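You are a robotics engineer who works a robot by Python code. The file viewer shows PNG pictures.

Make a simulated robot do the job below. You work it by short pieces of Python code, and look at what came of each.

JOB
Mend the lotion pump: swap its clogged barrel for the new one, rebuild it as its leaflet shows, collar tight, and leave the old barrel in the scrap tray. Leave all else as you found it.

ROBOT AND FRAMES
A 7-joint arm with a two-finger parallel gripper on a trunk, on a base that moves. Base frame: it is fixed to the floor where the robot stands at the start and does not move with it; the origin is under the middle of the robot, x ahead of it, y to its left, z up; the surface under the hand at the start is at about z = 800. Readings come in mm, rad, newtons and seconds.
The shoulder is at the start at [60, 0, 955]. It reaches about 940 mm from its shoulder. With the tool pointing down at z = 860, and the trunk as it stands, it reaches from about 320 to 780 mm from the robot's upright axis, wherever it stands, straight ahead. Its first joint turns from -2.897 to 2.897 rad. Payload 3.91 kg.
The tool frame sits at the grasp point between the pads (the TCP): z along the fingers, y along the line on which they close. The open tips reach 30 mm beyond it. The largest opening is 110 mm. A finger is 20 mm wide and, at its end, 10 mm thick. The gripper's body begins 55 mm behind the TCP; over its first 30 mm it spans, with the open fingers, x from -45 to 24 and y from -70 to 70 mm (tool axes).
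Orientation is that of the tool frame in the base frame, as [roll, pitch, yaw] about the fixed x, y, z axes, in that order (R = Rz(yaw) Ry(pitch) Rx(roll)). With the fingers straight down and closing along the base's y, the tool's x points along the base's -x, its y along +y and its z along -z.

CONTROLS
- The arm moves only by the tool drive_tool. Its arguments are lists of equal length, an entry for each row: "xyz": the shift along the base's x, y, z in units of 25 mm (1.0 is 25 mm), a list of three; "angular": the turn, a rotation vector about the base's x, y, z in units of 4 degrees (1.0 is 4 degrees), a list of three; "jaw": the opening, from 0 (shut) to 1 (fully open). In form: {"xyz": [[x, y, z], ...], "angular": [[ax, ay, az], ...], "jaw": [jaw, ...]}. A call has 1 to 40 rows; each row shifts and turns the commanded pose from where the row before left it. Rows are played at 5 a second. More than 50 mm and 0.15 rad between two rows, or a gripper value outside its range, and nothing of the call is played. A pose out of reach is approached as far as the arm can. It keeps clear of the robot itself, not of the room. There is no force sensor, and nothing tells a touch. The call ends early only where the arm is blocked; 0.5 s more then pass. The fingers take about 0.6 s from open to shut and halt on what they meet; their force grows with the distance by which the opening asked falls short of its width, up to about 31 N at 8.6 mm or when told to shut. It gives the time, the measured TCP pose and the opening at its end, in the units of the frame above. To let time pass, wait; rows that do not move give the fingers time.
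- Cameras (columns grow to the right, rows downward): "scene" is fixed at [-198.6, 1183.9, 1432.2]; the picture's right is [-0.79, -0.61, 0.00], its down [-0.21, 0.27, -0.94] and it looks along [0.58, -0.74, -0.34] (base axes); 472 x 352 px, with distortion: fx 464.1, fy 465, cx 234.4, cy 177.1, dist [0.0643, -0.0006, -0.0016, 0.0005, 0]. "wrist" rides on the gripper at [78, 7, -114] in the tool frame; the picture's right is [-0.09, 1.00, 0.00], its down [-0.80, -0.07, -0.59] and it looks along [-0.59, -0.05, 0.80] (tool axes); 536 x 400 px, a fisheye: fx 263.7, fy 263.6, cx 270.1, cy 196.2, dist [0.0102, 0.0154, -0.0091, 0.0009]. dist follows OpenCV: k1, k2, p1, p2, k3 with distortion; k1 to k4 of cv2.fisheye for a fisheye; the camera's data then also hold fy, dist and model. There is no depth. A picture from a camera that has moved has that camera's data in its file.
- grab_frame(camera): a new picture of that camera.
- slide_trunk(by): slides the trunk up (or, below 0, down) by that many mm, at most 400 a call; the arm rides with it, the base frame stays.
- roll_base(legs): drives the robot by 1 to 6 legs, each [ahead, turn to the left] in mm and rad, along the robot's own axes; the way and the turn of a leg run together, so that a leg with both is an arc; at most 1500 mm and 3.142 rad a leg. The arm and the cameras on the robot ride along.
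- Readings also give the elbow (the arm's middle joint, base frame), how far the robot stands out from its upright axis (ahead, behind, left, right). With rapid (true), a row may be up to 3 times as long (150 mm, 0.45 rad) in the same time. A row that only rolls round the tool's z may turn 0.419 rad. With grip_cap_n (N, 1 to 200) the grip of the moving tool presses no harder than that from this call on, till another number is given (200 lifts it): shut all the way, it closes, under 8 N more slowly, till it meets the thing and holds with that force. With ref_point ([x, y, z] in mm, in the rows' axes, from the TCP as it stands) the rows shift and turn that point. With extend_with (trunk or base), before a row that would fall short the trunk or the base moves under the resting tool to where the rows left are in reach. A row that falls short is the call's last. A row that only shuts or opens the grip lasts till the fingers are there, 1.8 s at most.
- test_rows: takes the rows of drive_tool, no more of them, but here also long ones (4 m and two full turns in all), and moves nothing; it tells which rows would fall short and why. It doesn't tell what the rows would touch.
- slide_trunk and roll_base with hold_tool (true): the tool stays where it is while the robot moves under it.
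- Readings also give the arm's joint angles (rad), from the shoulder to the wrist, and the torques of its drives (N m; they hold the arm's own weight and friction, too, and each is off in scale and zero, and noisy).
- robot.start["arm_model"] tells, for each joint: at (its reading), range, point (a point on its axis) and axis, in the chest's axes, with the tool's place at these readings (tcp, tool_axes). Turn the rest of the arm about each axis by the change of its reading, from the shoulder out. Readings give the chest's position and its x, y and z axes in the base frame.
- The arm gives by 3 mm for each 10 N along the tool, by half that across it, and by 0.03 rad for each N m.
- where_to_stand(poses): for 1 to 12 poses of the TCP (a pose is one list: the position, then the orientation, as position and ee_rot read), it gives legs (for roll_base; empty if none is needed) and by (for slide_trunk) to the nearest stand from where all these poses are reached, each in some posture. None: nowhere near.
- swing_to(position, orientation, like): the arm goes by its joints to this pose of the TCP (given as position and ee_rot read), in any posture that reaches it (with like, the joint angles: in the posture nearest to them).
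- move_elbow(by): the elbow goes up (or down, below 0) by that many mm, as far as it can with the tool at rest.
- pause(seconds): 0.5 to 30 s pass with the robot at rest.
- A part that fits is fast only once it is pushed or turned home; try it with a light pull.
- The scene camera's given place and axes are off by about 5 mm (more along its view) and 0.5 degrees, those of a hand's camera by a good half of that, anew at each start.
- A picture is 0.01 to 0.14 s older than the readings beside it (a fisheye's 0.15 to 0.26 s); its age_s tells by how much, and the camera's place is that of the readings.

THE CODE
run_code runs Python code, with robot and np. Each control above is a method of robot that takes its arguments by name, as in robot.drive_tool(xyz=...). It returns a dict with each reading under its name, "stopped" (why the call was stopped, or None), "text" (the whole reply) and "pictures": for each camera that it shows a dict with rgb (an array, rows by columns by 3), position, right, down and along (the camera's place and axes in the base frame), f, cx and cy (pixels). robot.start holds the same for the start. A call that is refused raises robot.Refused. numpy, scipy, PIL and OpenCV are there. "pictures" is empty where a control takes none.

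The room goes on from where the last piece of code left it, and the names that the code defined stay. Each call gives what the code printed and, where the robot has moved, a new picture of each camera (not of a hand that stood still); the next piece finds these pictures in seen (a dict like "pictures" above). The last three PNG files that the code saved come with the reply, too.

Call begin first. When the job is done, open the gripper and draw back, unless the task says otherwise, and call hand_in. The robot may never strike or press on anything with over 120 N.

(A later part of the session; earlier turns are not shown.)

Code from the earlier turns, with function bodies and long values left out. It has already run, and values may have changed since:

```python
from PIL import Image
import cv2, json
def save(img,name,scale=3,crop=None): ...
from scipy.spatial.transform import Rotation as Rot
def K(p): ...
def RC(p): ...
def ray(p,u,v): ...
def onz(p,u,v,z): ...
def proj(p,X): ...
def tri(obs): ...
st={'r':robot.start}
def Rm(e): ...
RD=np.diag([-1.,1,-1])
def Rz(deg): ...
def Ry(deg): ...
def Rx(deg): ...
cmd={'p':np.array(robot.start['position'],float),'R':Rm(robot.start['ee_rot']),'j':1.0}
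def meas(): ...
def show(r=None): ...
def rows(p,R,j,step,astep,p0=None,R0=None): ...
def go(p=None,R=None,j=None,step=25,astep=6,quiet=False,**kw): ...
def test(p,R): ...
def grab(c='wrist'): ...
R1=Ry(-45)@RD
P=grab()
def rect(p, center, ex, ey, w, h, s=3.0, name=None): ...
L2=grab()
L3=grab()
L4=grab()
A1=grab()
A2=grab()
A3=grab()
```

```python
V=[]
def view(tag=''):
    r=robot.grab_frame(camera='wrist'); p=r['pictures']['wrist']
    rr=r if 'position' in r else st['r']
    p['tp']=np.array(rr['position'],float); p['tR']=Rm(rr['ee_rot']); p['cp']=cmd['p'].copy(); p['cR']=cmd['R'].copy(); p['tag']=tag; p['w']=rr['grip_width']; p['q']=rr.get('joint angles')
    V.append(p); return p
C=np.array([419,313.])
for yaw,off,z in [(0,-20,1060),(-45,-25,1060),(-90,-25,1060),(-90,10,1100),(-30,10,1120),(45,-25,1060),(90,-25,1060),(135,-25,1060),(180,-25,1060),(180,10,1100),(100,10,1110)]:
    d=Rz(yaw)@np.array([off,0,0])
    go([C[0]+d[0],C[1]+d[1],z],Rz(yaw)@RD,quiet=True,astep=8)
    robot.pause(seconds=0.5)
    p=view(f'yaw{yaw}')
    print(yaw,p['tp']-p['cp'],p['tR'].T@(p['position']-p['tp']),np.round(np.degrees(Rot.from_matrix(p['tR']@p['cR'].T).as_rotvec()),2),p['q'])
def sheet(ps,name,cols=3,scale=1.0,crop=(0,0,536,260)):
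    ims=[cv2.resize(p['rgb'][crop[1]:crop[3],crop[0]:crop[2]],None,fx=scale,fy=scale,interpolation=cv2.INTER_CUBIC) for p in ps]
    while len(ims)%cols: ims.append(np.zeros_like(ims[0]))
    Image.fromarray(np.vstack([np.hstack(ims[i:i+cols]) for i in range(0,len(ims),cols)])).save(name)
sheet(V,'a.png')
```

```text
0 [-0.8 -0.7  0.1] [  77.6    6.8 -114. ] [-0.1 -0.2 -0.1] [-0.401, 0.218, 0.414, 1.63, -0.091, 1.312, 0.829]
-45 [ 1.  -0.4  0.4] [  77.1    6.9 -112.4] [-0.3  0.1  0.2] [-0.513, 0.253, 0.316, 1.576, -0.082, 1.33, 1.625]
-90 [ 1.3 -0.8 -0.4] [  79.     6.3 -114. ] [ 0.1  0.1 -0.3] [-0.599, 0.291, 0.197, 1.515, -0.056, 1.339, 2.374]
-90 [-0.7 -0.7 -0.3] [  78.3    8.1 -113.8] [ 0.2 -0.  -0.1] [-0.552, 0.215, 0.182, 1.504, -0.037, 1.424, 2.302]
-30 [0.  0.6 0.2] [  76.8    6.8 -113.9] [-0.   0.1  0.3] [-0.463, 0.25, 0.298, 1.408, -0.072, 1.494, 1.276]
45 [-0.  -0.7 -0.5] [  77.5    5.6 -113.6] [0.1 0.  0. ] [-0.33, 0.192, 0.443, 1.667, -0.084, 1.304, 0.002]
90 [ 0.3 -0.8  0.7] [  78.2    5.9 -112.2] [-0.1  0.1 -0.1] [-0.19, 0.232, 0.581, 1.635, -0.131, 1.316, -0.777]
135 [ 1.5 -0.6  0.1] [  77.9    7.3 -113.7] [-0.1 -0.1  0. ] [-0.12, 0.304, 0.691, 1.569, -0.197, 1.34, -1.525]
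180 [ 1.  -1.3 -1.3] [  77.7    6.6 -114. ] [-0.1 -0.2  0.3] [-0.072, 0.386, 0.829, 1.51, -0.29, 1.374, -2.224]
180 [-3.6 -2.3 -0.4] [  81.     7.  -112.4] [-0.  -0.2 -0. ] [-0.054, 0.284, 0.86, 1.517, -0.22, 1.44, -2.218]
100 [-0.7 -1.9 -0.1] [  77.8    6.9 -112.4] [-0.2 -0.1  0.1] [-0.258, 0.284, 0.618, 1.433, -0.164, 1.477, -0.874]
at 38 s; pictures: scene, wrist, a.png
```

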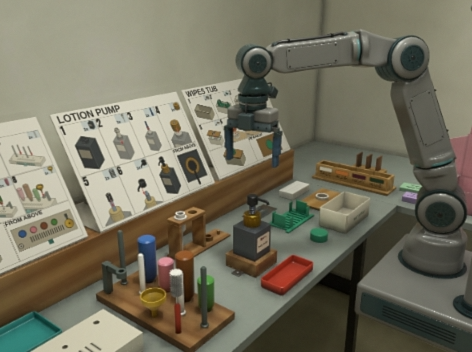

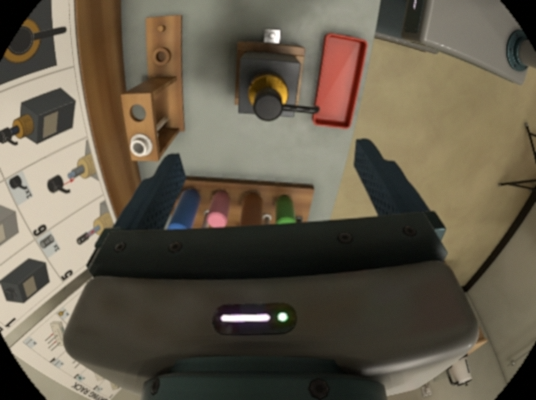

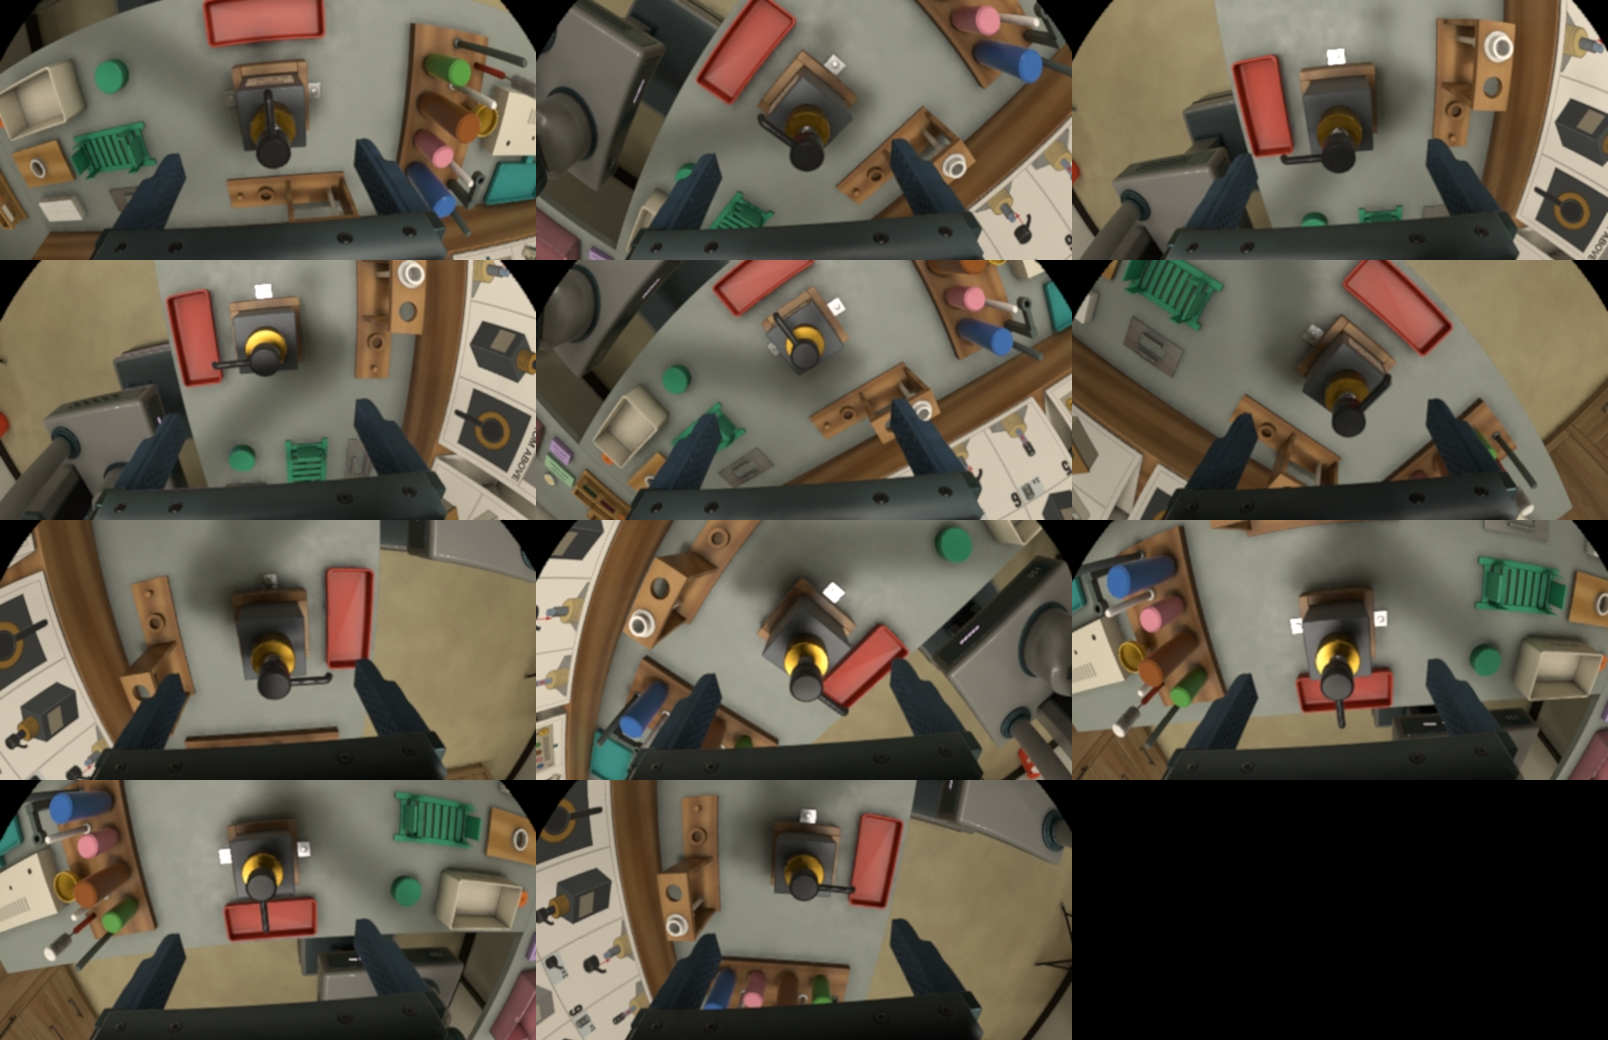

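```python
np.set_printoptions(precision=2,suppress=True)
Rc0=RC(V[0])@V[0]['cR']
for p in V:
    print(p['tag'],p['cR'].T@(p['position']-p['cp']), np.degrees(Rot.from_matrix((RC(p)@p['cR']).T@Rc0).as_rotvec()), np.degrees(Rot.from_matrix((RC(p)@p['tR']).T@Rc0).as_rotvec()))
def top(p,c,w,h,s=3.0,name=None): return rect(p,c,[0,-1,0],[-1,0,0],w,h,s,name)
def mosaic(ims,name,cols=4):
    ims=list(ims)
    while len(ims)%cols: ims.append(np.zeros_like(ims[0]))
    Image.fromarray(np.vstack([np.hstack(ims[i:i+cols]) for i in range(0,len(ims),cols)])).save(name)
def cross(im,col=(255,0,0)):
    im=im.copy();h,w=im.shape[:2]
    cv2.line(im,(w//2,0),(w//2,h),col,1);cv2.line(im,(0,h//2),(w,h//2),col,1);return im
mosaic([cross(top(p,[419,313,988],60,60,6)) for p in V],'a.png')
mosaic([top(p,[450,313,800],400,400,1) for p in V],'b.png')
```

```text
yaw0 [  78.7    6.5 -113.8] [-0.  0. -0.] [-0.15  0.17 -0.09]
yaw-45 [  76.54    7.78 -112.5 ] [ 0.21 -0.03 -0.26] [-0.11  0.15 -0.1 ]
yaw-90 [  78.1    8.2 -113.7] [ 0.08  0.26 -0.17] [-0.01  0.2  -0.44]
yaw-90 [  77.3    7.4 -113.7] [ 0.    0.31 -0.15] [ 0.04  0.13 -0.2 ]
yaw-30 [  76.91    7.09 -114.2 ] [-0.01  0.28 -0.15] [-0.1   0.16  0.14]
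yaw45 [  78.1     4.95 -113.  ] [-0.01  0.25 -0.08] [ 0.08  0.31 -0.07]
yaw90 [  78.8    5.6 -113.1] [-0.11  0.2  -0.01] [-0.02  0.08 -0.13]
yaw135 [  79.16    6.72 -114.  ] [ 0.08  0.28 -0.01] [0.05 0.16 0.02]
yaw180 [  78.4    7.2 -112.9] [-0.17  0.28 -0.17] [-0.02  0.11  0.11]
yaw180 [  77.1    9.2 -112.2] [-0.15  0.35 -0.2 ] [-0.11  0.18 -0.2 ]
yaw100 [  79.31    7.75 -112.5 ] [-0.05  0.23 -0.12] [-0.08  0.06  0.01]
at 38 s; pictures: a.png, b.png
```

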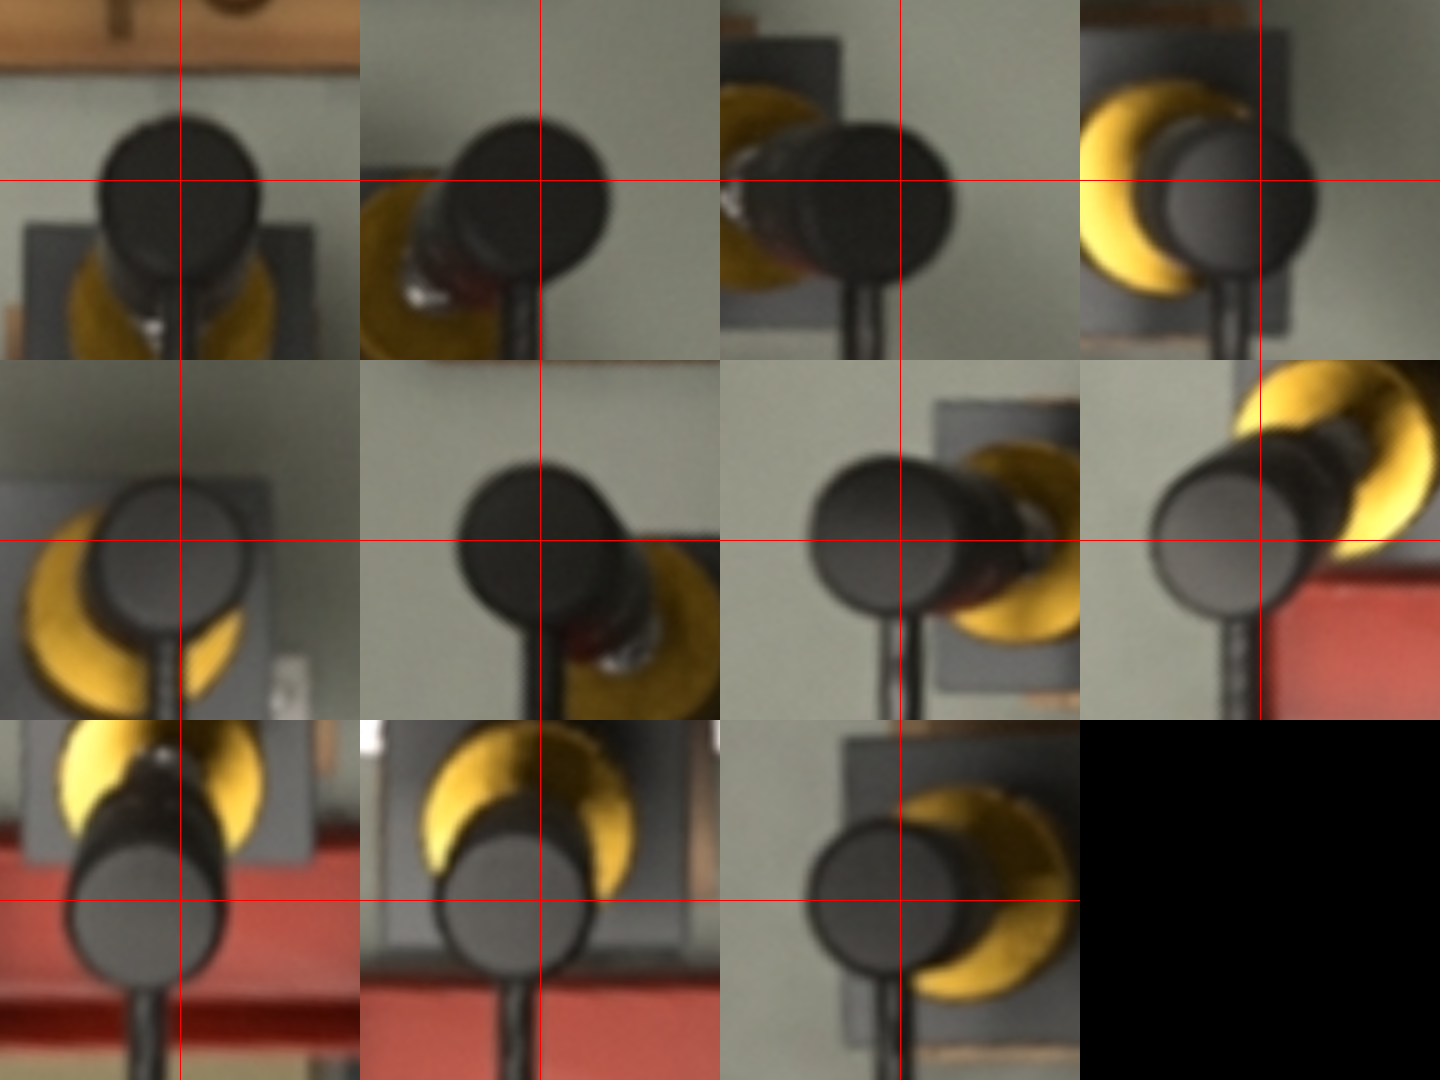

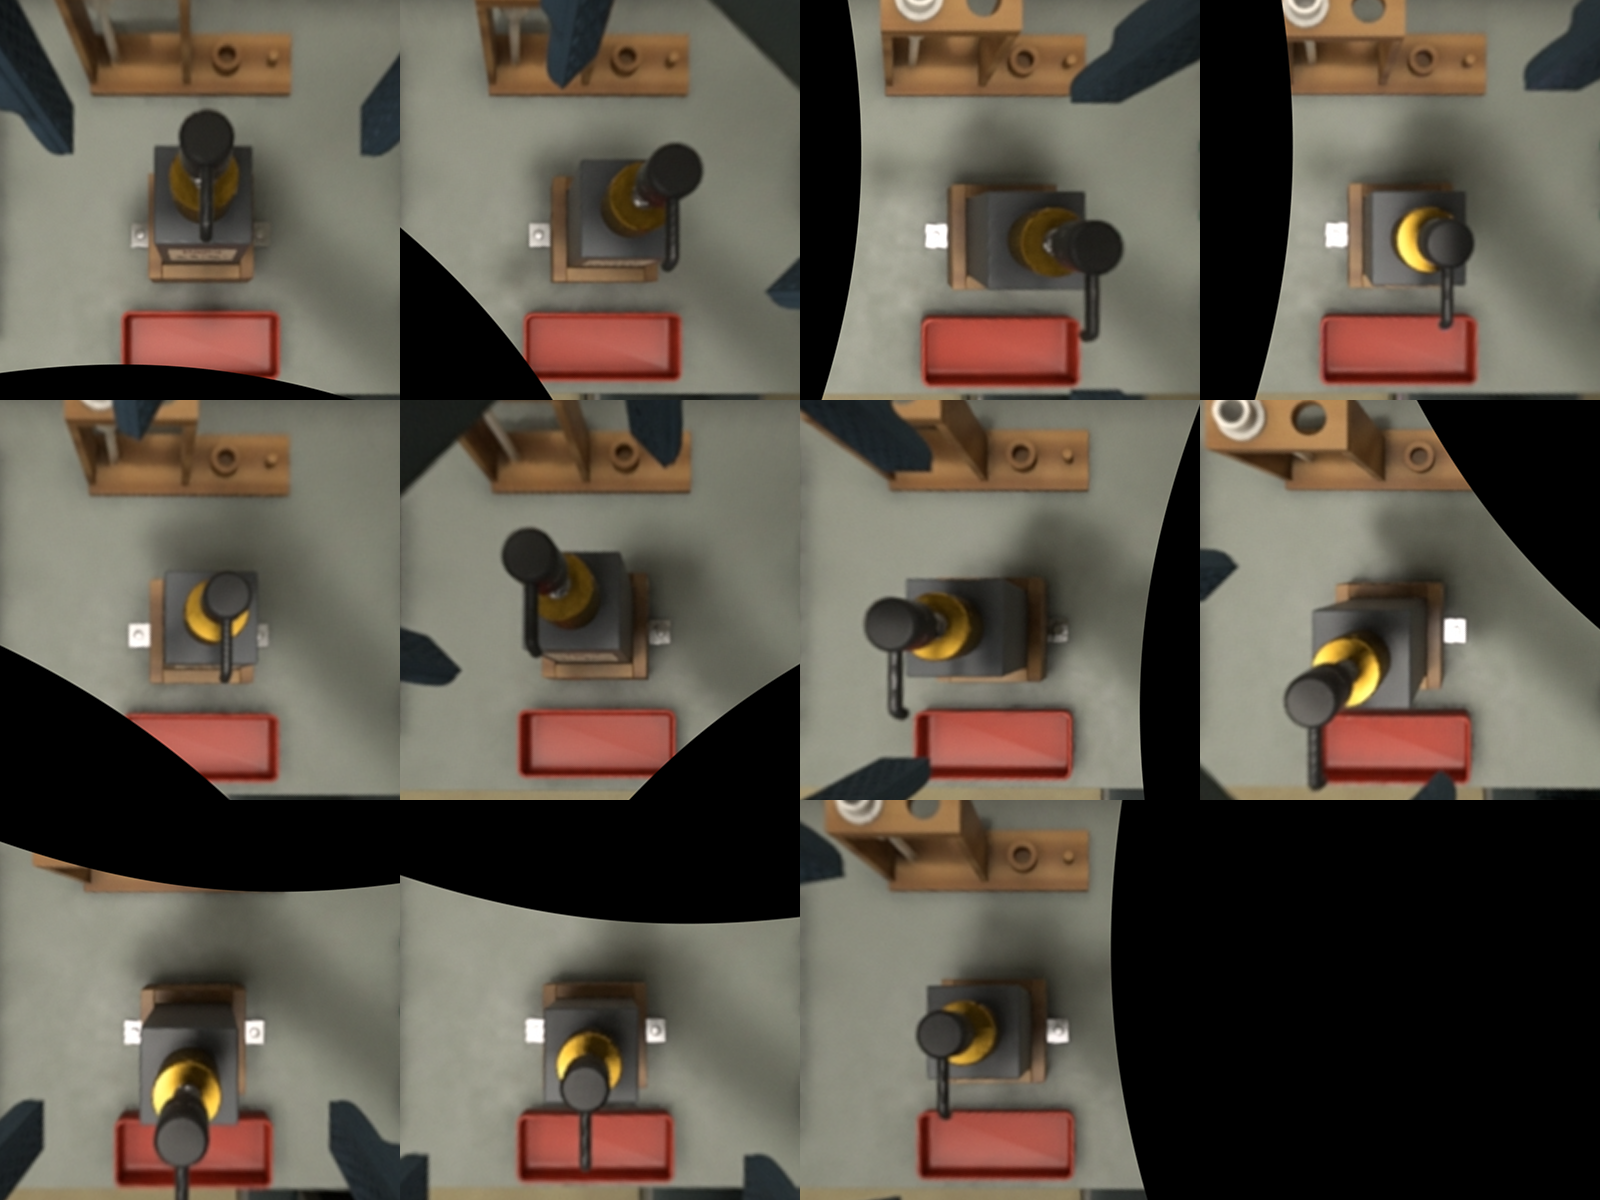

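```python
for yaw,pos in [(90,[500,310,1060]),(90,[585,290,1030]),(45,[570,320,1030]),(0,[560,300,1020]),(-45,[570,340,1030]),(-90,[585,330,1030]),(-90,[585,250,1000]),(0,[560,250,980]),(0,[520,330,1060])]:
    go(pos,Rz(yaw)@RD,quiet=True,astep=8)
    robot.pause(seconds=0.5)
    p=view(f'rack{yaw}')
    print(yaw,p['tp']-p['cp'],p['q'])
sheet(V[11:],'a.png')
```

```text
90 [-1.7 -2.8 -1. ] [-0.248, 0.445, 0.538, 1.346, -0.225, 1.41, -0.792]
90 [-2.1 -2.8 -1.6] [-0.232, 0.637, 0.492, 1.121, -0.286, 1.447, -0.897]
45 [-2.5 -1.3 -0.8] [-0.379, 0.625, 0.33, 1.101, -0.195, 1.443, -0.105]
0 [ 0.3 -0.2  0.7] [-0.436, 0.56, 0.171, 1.216, -0.094, 1.374, 0.602]
-45 [-2.  -1.3 -0.5] [-0.579, 0.649, 0.016, 1.03, -0.01, 1.464, 1.382]
-90 [-0.8 -1.6 -0.8] [-0.606, 0.681, -0.093, 0.977, 0.059, 1.489, 2.094]
-90 [-0.5 -1.6  0.1] [-0.513, 0.557, -0.113, 1.276, 0.065, 1.314, 1.974]
0 [ 1.4 -0.3 -1.7] [-0.33, 0.511, 0.197, 1.422, -0.105, 1.215, 0.534]
0 [-1.2 -2.3 -1. ] [-0.483, 0.496, 0.225, 1.216, -0.112, 1.438, 0.695]
at 57 s; pictures: scene, wrist, a.png
```

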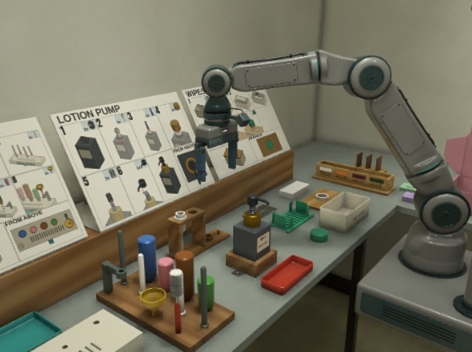

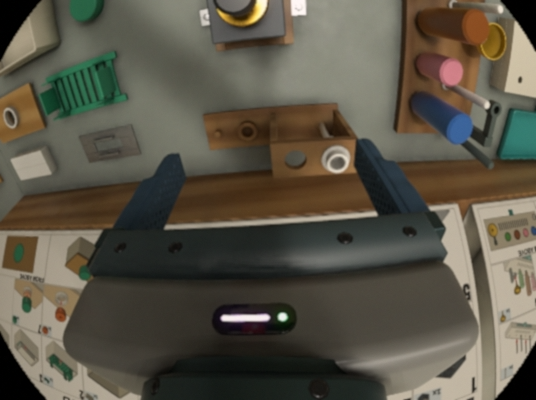

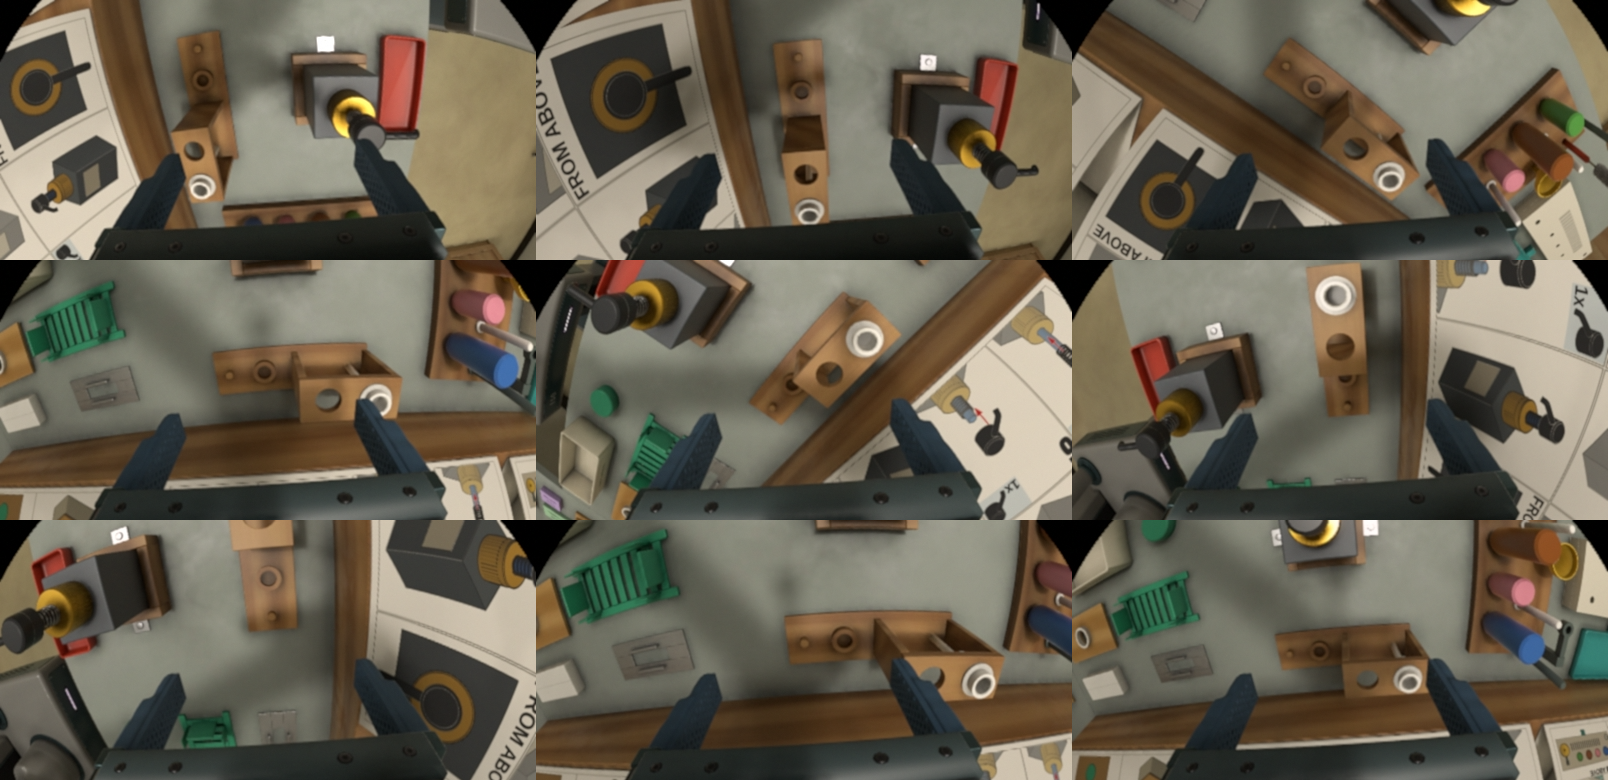

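```python
import time
from scipy.optimize import least_squares
from scipy.sparse import lil_matrix
mask=np.zeros((400,536),np.uint8); yy,xx=np.mgrid[:400,:536]
mask[(np.hypot(xx-270,yy-196)<290)&(yy>3)&(xx>3)&(xx<532)]=255
cv2.fillPoly(mask,[np.array([[55,400],[55,320],[80,262],[100,222],[138,175],[165,148],[186,148],[192,180],[172,222],[368,210],[349,168],[350,134],[374,134],[402,158],[432,205],[450,225],[455,262],[486,320],[486,400]])],0)
sift=cv2.SIFT_create(contrastThreshold=0.015)
def feats(p,z=830,s=1.6):
    c=np.array([p['position'][0],p['position'][1],z]); c[:2]+=np.array(p['along'][:2])*120
    W=760
    im=top(p,c,W,W,s); m=top({**p,'rgb':mask},c,W,W,s)
    m=cv2.erode((m>200).astype(np.uint8),np.ones((13,13)))
    g=cv2.cvtColor(im,cv2.COLOR_RGB2GRAY); g=(255*(g/255.)**0.7).astype(np.uint8)
    kp=sift.detect(g,m)
    seenk=set();k2=[]
    for k in kp:
        key=(round(k.pt[0]),round(k.pt[1]))
        if key in seenk or k.size>22: continue
        seenk.add(key);k.angle=0;k2.append(k)
    kp,des=sift.compute(g,k2)
    pts=np.array([k.pt for k in kp])-0.25
    n=int(W*s); X=c+((pts[:,:1]-W*s/2)/s)*np.array([0,-1,0])+((pts[:,1:]-W*s/2)/s)*np.array([-1,0,0])
    d=X-p['position']; d/=np.linalg.norm(d,axis=1)[:,None]
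    return proj(p,X),d,des
t=time.time()
F=[feats(p) for p in V]; print([len(f[0]) for f in F],time.time()-t)
par={}
def find(a):
    while par.setdefault(a,a)!=a: a=par[a]
    return a
bf=cv2.BFMatcher();nm=0
for i in range(len(V)):
    for j in range(i+1,len(V)):
        b=V[j]['position']-V[i]['position']
        for m,n in bf.knnMatch(F[i][2],F[j][2],k=2):
            if m.distance<0.7*n.distance and m.distance<220:
                d1=F[i][1][m.queryIdx];d2=F[j][1][m.trainIdx];nn=np.cross(d1,d2)
                if np.linalg.norm(nn)<0.03: continue
                dist=abs(b@nn)/np.linalg.norm(nn)
                t1=np.cross(b,d2)@nn/(nn@nn); X=V[i]['position']+t1*d1
                if dist<8 and 770<X[2]<1100:
                    par[find((i,m.queryIdx))]=find((j,m.trainIdx));nm+=1
from collections import defaultdict
T=defaultdict(list)
for a in list(par): T[find(a)].append(a)
TR=[t for t in T.values() if len(t)>=3 and len({a for a,_ in t})==len(t)]
print(nm,len(TR),sum(map(len,TR)),np.bincount([a for t in TR for a,_ in t]))
```

```text
[259, 260, 192, 195, 239, 206, 166, 209, 268, 243, 186, 175, 184, 196, 219, 271, 201, 246, 214, 243] 90.87161588668823
1008 131 555 [23 25 25 36 29 28 18 20 49 44 28 20 10 23 48 20 13 11 40 45]
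at 57 s; pictures: none, as the robot has not moved
```

```python
cv2.setNumThreads(1)
# nominal hand-eye
HEp=np.mean([p['tR'].T@(p['position']-p['tp']) for p in V],0)
HER=Rot.from_matrix(np.array([p['tR'].T@RC(p).T for p in V])).mean().as_matrix()  # cam axes in tool frame (columns)
print(HEp,HER.T)
def toolpose(p):
    R2=Rot.from_matrix(RC(p).T@HER.T).as_matrix(); R=Rot.from_matrix(np.array([R2,p['tR']])).mean().as_matrix()
    p2=p['position']-R2@HEp
    return (p2+p['tp'])/2,R
TP=[toolpose(p) for p in V]
print(np.std([p['position']-Rot.from_matrix(RC(p).T@HER.T).as_matrix()@HEp-p['tp'] for p in V],0))
def fish(c,p=V[0]):
    r=np.hypot(c[:,0],c[:,1]); th=np.arctan2(r,c[:,2]); k=p['dist']
    s=th*(1+k[0]*th**2+k[1]*th**4+k[2]*th**6+k[3]*th**8)/np.maximum(r,1e-9)
    return np.stack([p['cx']+p['f']*c[:,0]*s,p['cy']+p['fy']*c[:,1]*s],1)
def BA(vi,ti,uv,X0,TP,iters=8,sig=0.5,verbose=True,w0=None):
    nv=len(TP);nt=len(X0)
    Tp=np.array([a for a,b in TP]);TRm=np.array([b for a,b in TP])
    def res(h,dv,X):
        Rt=Rot.from_rotvec(dv[:,3:]/1000).as_matrix()@TRm
        Rc=Rt@(Rot.from_rotvec(h[3:]/1000).as_matrix()@HER); pc=Tp+dv[:,:3]+Rt@(HEp+h[:3])
        c=np.einsum('nji,nj->ni',Rc[vi],X[ti]-pc[vi]); return fish(c)-uv
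    h=np.zeros(6);dv=np.zeros((nv,6));X=X0.copy();N=len(vi)
    for it in range(iters):
        r=res(h,dv,X);J=np.zeros((N,2,6+6*nv+3*nt));e=1e-3;ar=np.arange(N)
        for k in range(6):
            d=np.zeros(6);d[k]=e
            J[:,:,k]=(res(h+d,dv,X)-r)/e
            J[ar,:,6+6*vi+k]=(res(h,dv+d,X)-r)/e
        for k in range(3):
            d=np.zeros(3);d[k]=e
            J[ar,:,6+6*nv+3*ti+k]=(res(h,dv,X+d)-r)/e
        en=np.linalg.norm(r,axis=1); c=max(0.6,3*0.6**it)
        w=1/np.sqrt(1+(en/c)**2)/sig
        J=(J*w[:,None,None]).reshape(2*N,-1);rr=(r*w[:,None]).ravel()
        pr=np.r_[[1/4.]*3,[1/8.]*3,np.tile([1/.45]*3+[1/1.4]*3,nv),[1e-3]*(3*nt)]**2
        x=np.r_[h,dv.ravel(),(X-X0).ravel()]
        H=J.T@J+np.diag(pr);dx=-np.linalg.solve(H,J.T@rr+pr*x)
        h=h+dx[:6];dv=dv+dx[6:6+6*nv].reshape(nv,6);X=X+dx[6+6*nv:].reshape(nt,3)
        if verbose: print(it,np.median(en).round(2),h)
    sd=np.sqrt(np.diag(np.linalg.inv(H))[:6])
    return h,dv,X,sd,res(h,dv,X)
vi=np.array([a for t in TR for a,_ in t]);ti=np.array([k for k,t in enumerate(TR) for _ in t]);uv=np.array([F[a][0][b] for t in TR for a,b in t])
X0=np.array([tri([(V[a],*F[a][0][b]) for a,b in t])[0] for t in TR])
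t=time.time()
h,dv,X,sd,r=BA(vi,ti,uv,X0,TP);print(sd,time.time()-t);print(dv.std(0))
```

```text
[  77.86    6.85 -113.59] [[-0.09  1.   -0.  ]
 [-0.8  -0.07 -0.59]
 [-0.59 -0.05  0.8 ]]
[0.85 0.56 0.91]
0 1.27 [ 1.07  1.81 -0.05 -0.22 -5.48 -3.37]
1 0.43 [ 1.09  1.89  0.47 -0.16 -5.51 -3.96]
2 0.39 [ 1.01  1.77  0.35 -0.4  -5.19 -4.42]
3 0.37 [ 0.89  1.65  0.24 -0.63 -4.85 -4.68]
4 0.34 [ 0.83  1.59  0.2  -0.73 -4.71 -4.76]
5 0.33 [ 0.8   1.57  0.18 -0.78 -4.63 -4.78]
6 0.32 [ 0.78  1.56  0.17 -0.79 -4.59 -4.77]
7 0.32 [ 0.77  1.55  0.17 -0.8  -4.55 -4.75]
[0.42 0.35 3.99 0.81 1.12 1.81] 0.48574066162109375
[0.2  0.28 0.16 0.78 0.47 0.86]
at 57 s; pictures: none, as the robot has not moved
```

```python
HE={'p':HEp+h[:3],'R':Rot.from_rotvec(h[3:]/1000).as_matrix()@HER}
def fix(p,d=None):
    tp,tR=toolpose(p)
    if d is not None: tp=tp+d[:3]; tR=Rot.from_rotvec(d[3:]/1000).as_matrix()@tR
    q=dict(p);Rc=tR@HE['R'];q['position']=tp+tR@HE['p'];q['right'],q['down'],q['along']=Rc.T;q['Tp']=tp;q['TR']=tR;return q
VF=[fix(p,d) for p,d in zip(V,dv)]
go([500,200,1080],RD,quiet=True)
Rs=Rz(90)@Ry(-40)@RD
test([418,250,1035],Rs)
go([418,200,1080],Rz(90)@Ry(-20)@RD,quiet=True)
go([418,235,1020],Rs)
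robot.pause(seconds=0.5); p=view('side90'); save(p['rgb'][::-1,::-1].copy(),'a.png',3,(0,150,536,400))
Rs=Rz(90)@Ry(-60)@RD
go([418,235,985],Rs)
robot.pause(seconds=0.5); p=view('side90b'); save(p['rgb'][::-1,::-1].copy(),'b.png',3,(0,150,536,400))
```

```text
every row is in reach
t 63.8 pos [418.7, 233.8, 1017.3] rot [-3.139, 0.7, -1.577] w 110.1 stop None
  q [-0.07, 0.054, 0.213, 2.094, 0.838, 0.958, -1.772] tau [0.05, -7.65, 0.1, -7.02, 0.54, 0.09, 0.0]
  err [ 0.7 -1.2 -2.7] [ 0.11 -0.11 -0.45]
t 65.5 pos [419.6, 235.2, 983.0] rot [-3.138, 1.05, -1.57] w 110.1 stop None
  q [0.024, 0.178, 0.197, 2.246, 1.297, 1.054, -2.307] tau [-0.65, -8.03, 0.78, -5.92, 0.56, 0.49, 0.0]
  err [ 1.6  0.2 -2. ] [ 0.16 -0.1  -0.13]
at 66 s; pictures: scene, wrist, a.png, b.png
```

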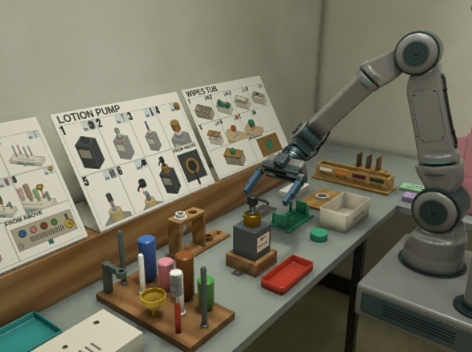

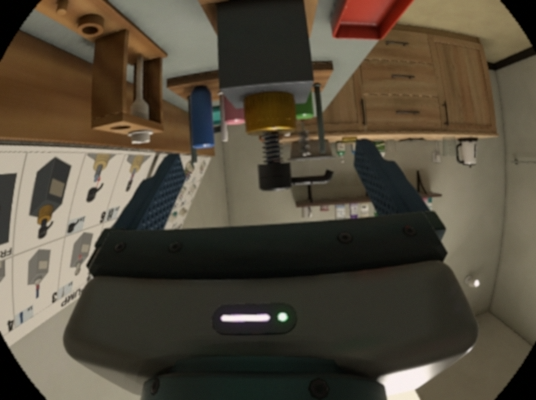

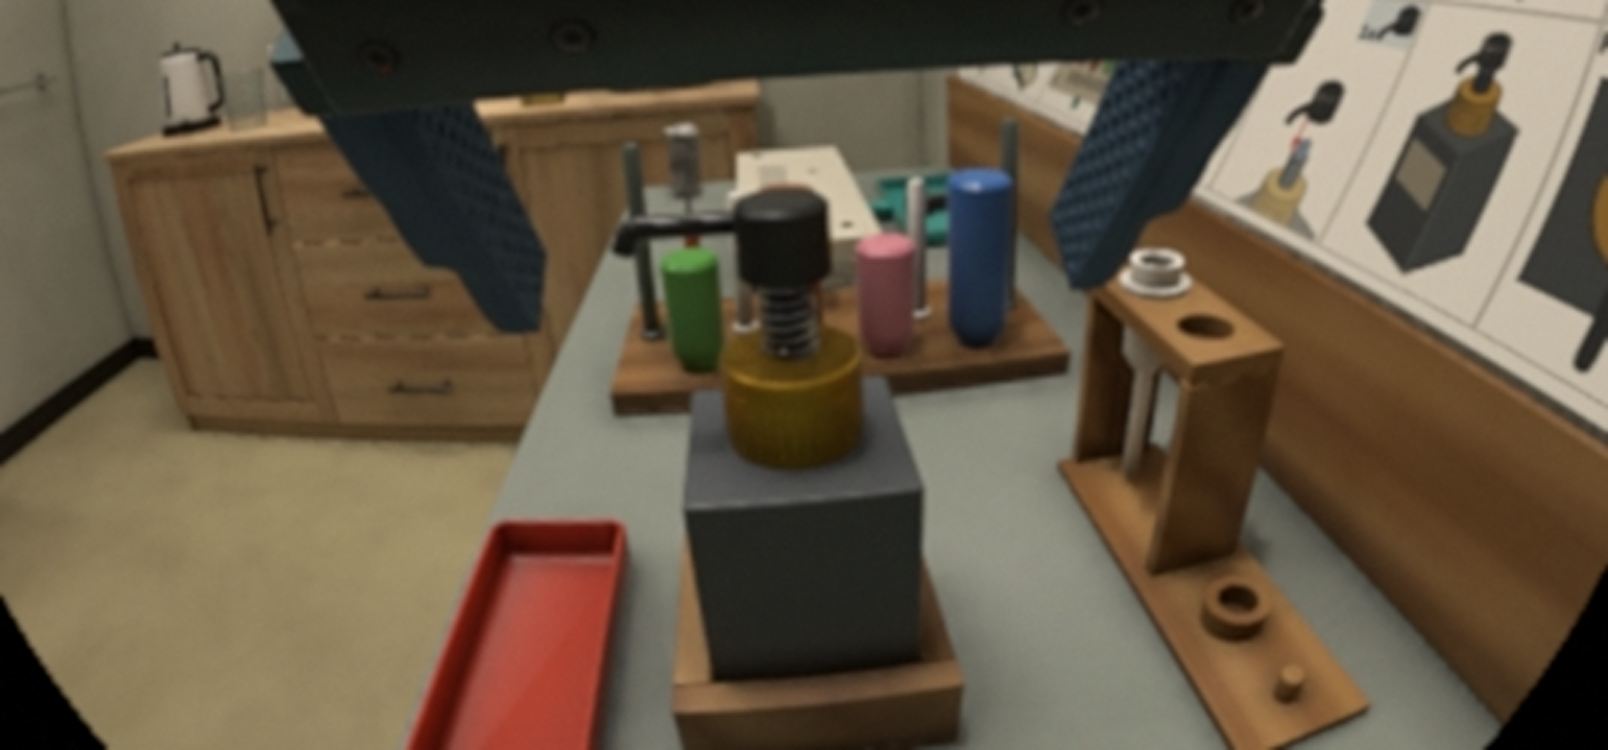

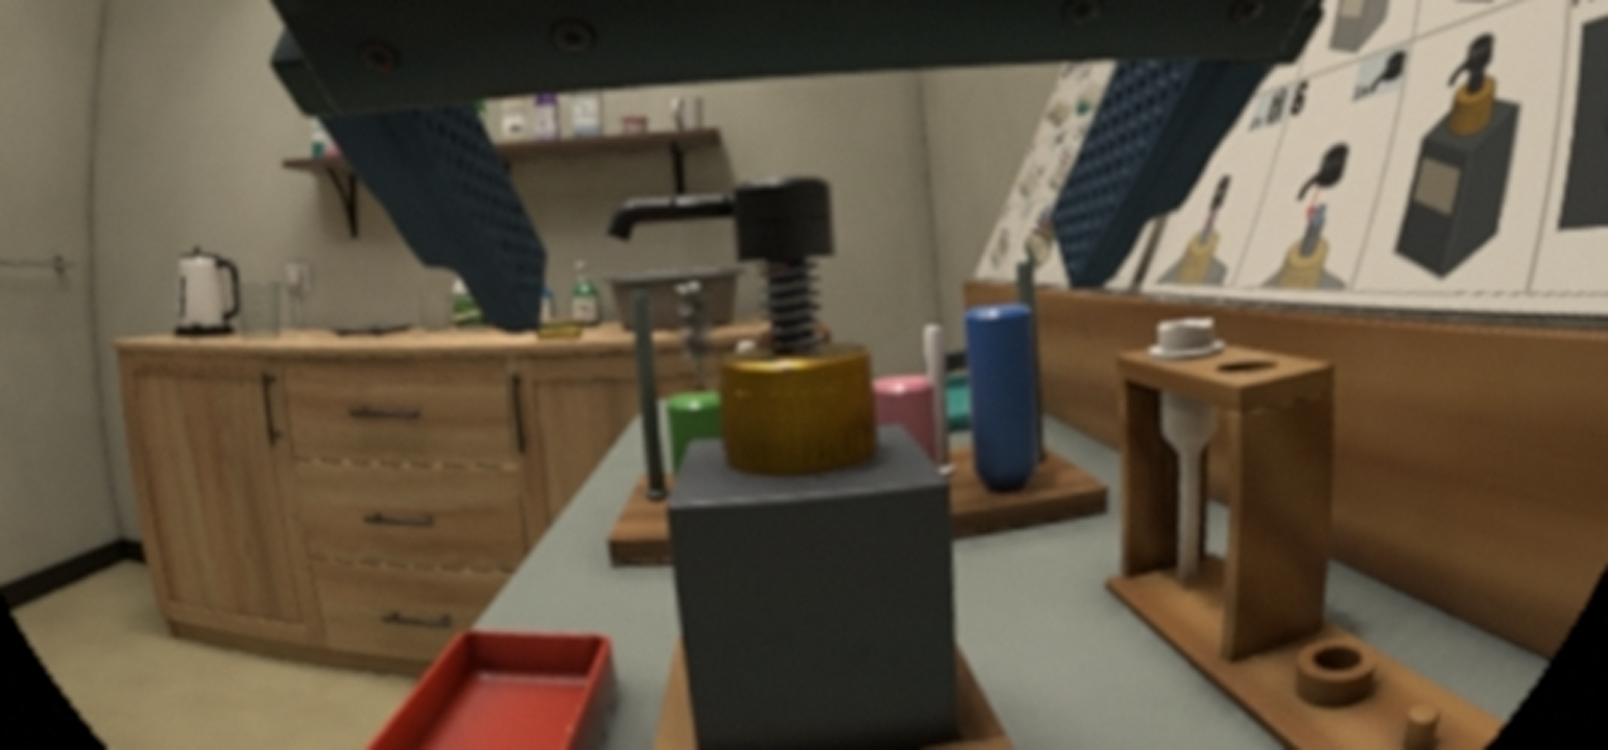

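```python
def grid(p,c,ex,ey,w,h,s,g=10,lab=True):
    im=rect(p,c,ex,ey,w,h,s).copy(); im=(255*(im/255.)**0.75).astype(np.uint8); H,W=im.shape[:2]; ov=im.copy()
    c=np.array(c,float);ex=np.array(ex,float);ey=np.array(ey,float)
    ax=np.argmax(abs(ex));ay=np.argmax(abs(ey));txt=[]
    for v in np.arange(np.ceil((c[ax]-w/2)/g)*g,c[ax]+w/2,g):
        u=int(round(W/2+(v-c[ax])*s*np.sign(ex[ax])));cv2.line(ov,(u,0),(u,H),(0,255,255),1);txt.append((f'{v:.0f}',(u+1,11)))
    for v in np.arange(np.ceil((c[ay]-h/2)/g)*g,c[ay]+h/2,g):
        u=int(round(H/2+(v-c[ay])*s*np.sign(ey[ay])));cv2.line(ov,(0,u),(W,u),(0,255,255),1);txt.append((f'{v:.0f}',(1,u-2)))
    im=cv2.addWeighted(im,0.65,ov,0.35,0)
    if lab:
        for t,o in txt: cv2.putText(im,t,o,cv2.FONT_HERSHEY_SIMPLEX,0.38,(255,0,0),1,cv2.LINE_AA)
    return im
def gtop(p,c,w=50,s=7,g=10): return grid(p,c,[0,-1,0],[-1,0,0],w,w,s,g)
a,b=fix(V[-2]),fix(V[-1])
mosaic([grid(p,[410,315,945],[1,0,0],[0,0,-1],110,120,7) for p in (a,b)],'a.png',2)
mosaic([grid(p,[585,395,865],[1,0,0],[0,0,-1],90,150,7) for p in (a,b)],'b.png',2)
mosaic([gtop(p,[418,315,988],40,9) for p in VF[:12]],'c.png',4)
```

```text
at 66 s; pictures: a.png, b.png, c.png
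```

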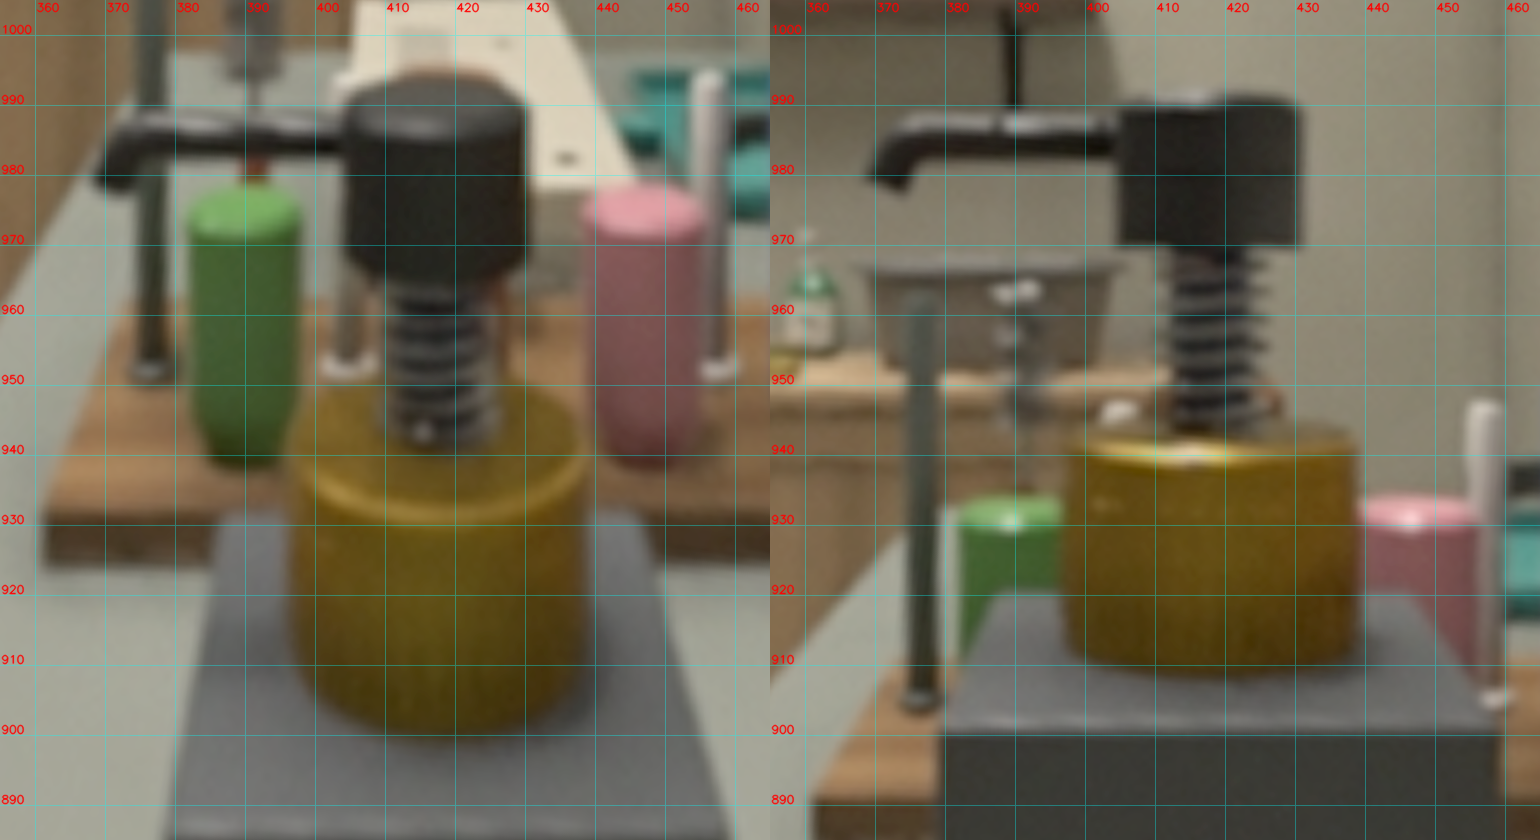

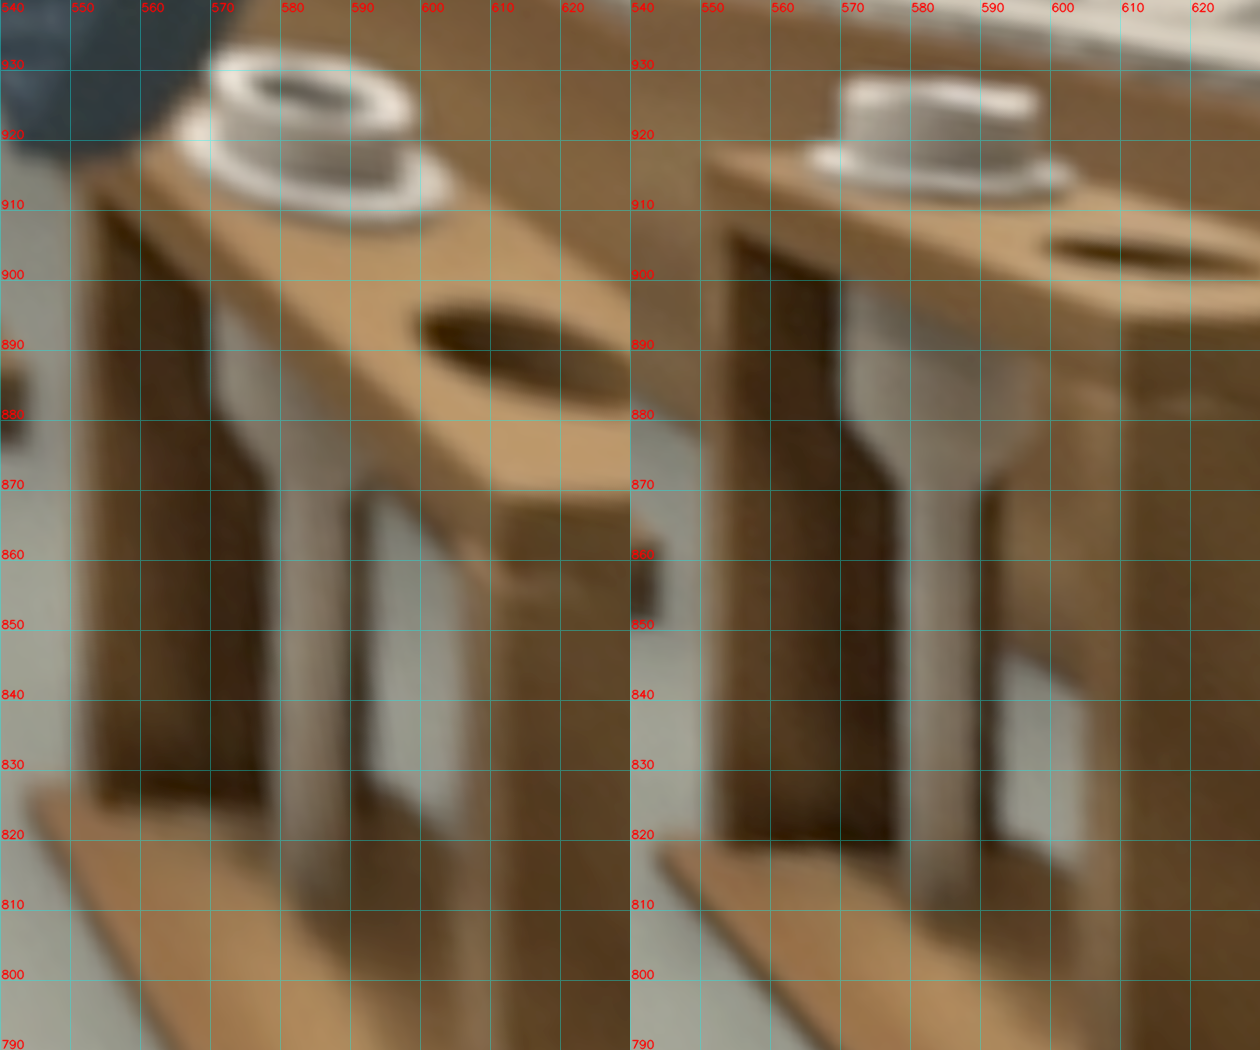

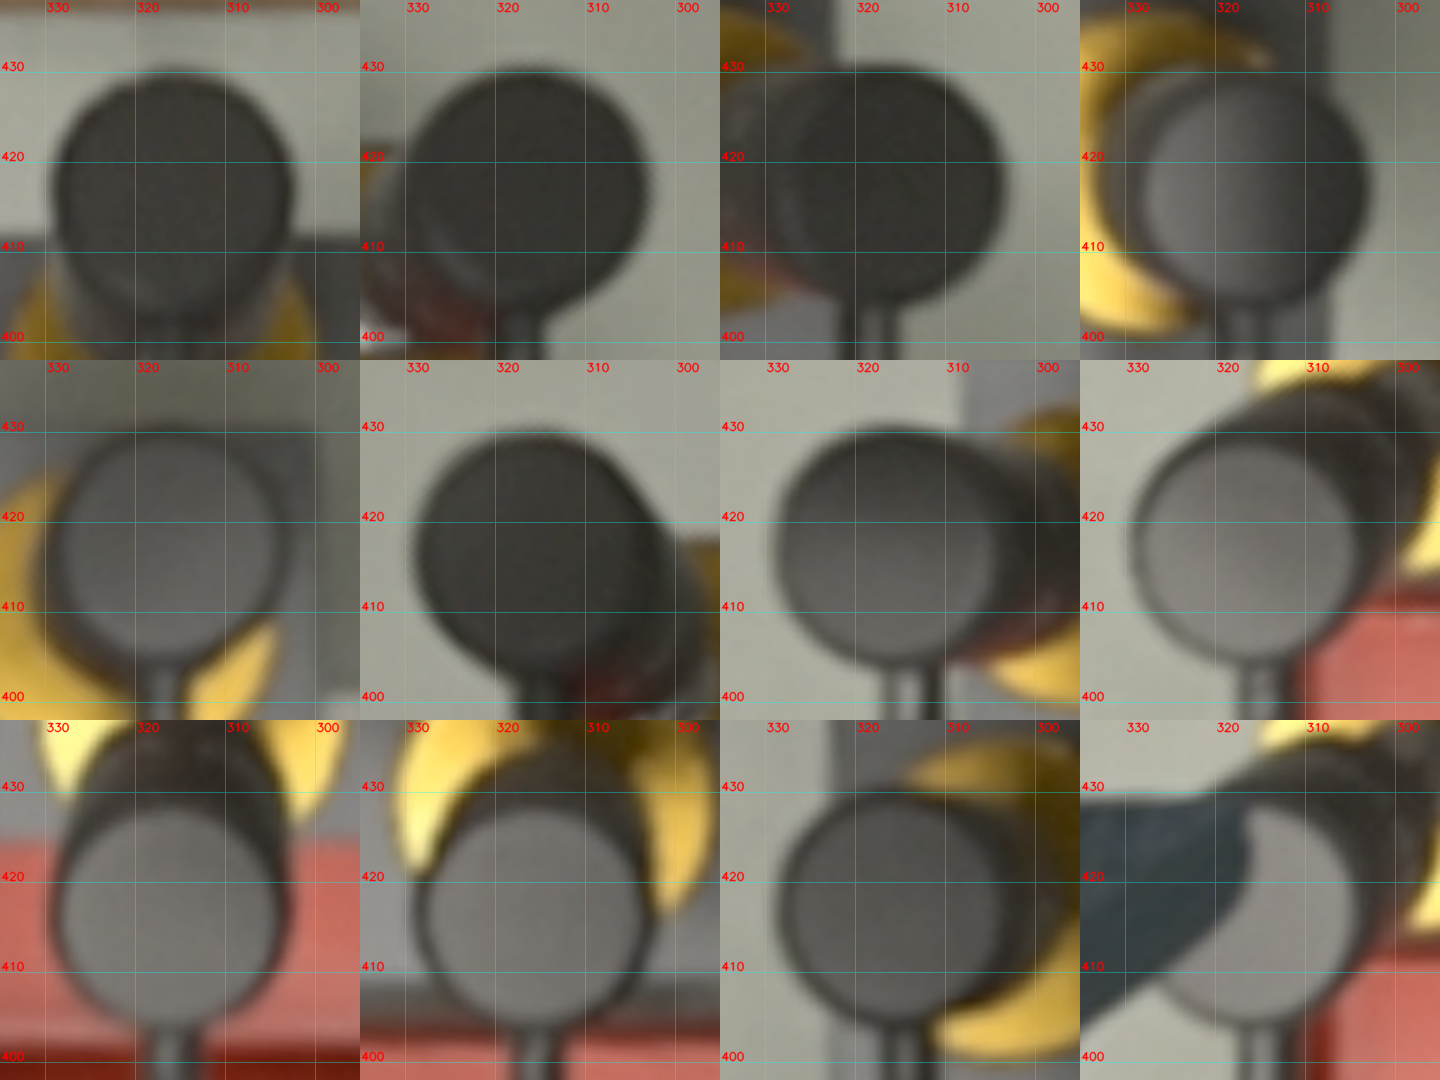

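```python
mosaic([gtop(VF[i],[584,393,926],44,8) for i in (11,12,13,15,16,18,19,2)]+[gtop(VF[i],[584,350,913],44,8) for i in (12,14,15,16)],'a.png',4)
mosaic([gtop(VF[i],[584,287,818],44,8) for i in (11,12,13,14,17,18,19,2)]+[gtop(VF[i],[584,245,818],44,8) for i in (12,14,17,18)],'b.png',4)
mosaic([grid(p,[585,287,815],[1,0,0],[0,0,-1],60,50,9) for p in (a,b)]+[grid(p,[585,245,815],[1,0,0],[0,0,-1],60,50,9) for p in (a,b)],'c.png',2)
```

```text
at 66 s; pictures: a.png, b.png, c.png
```

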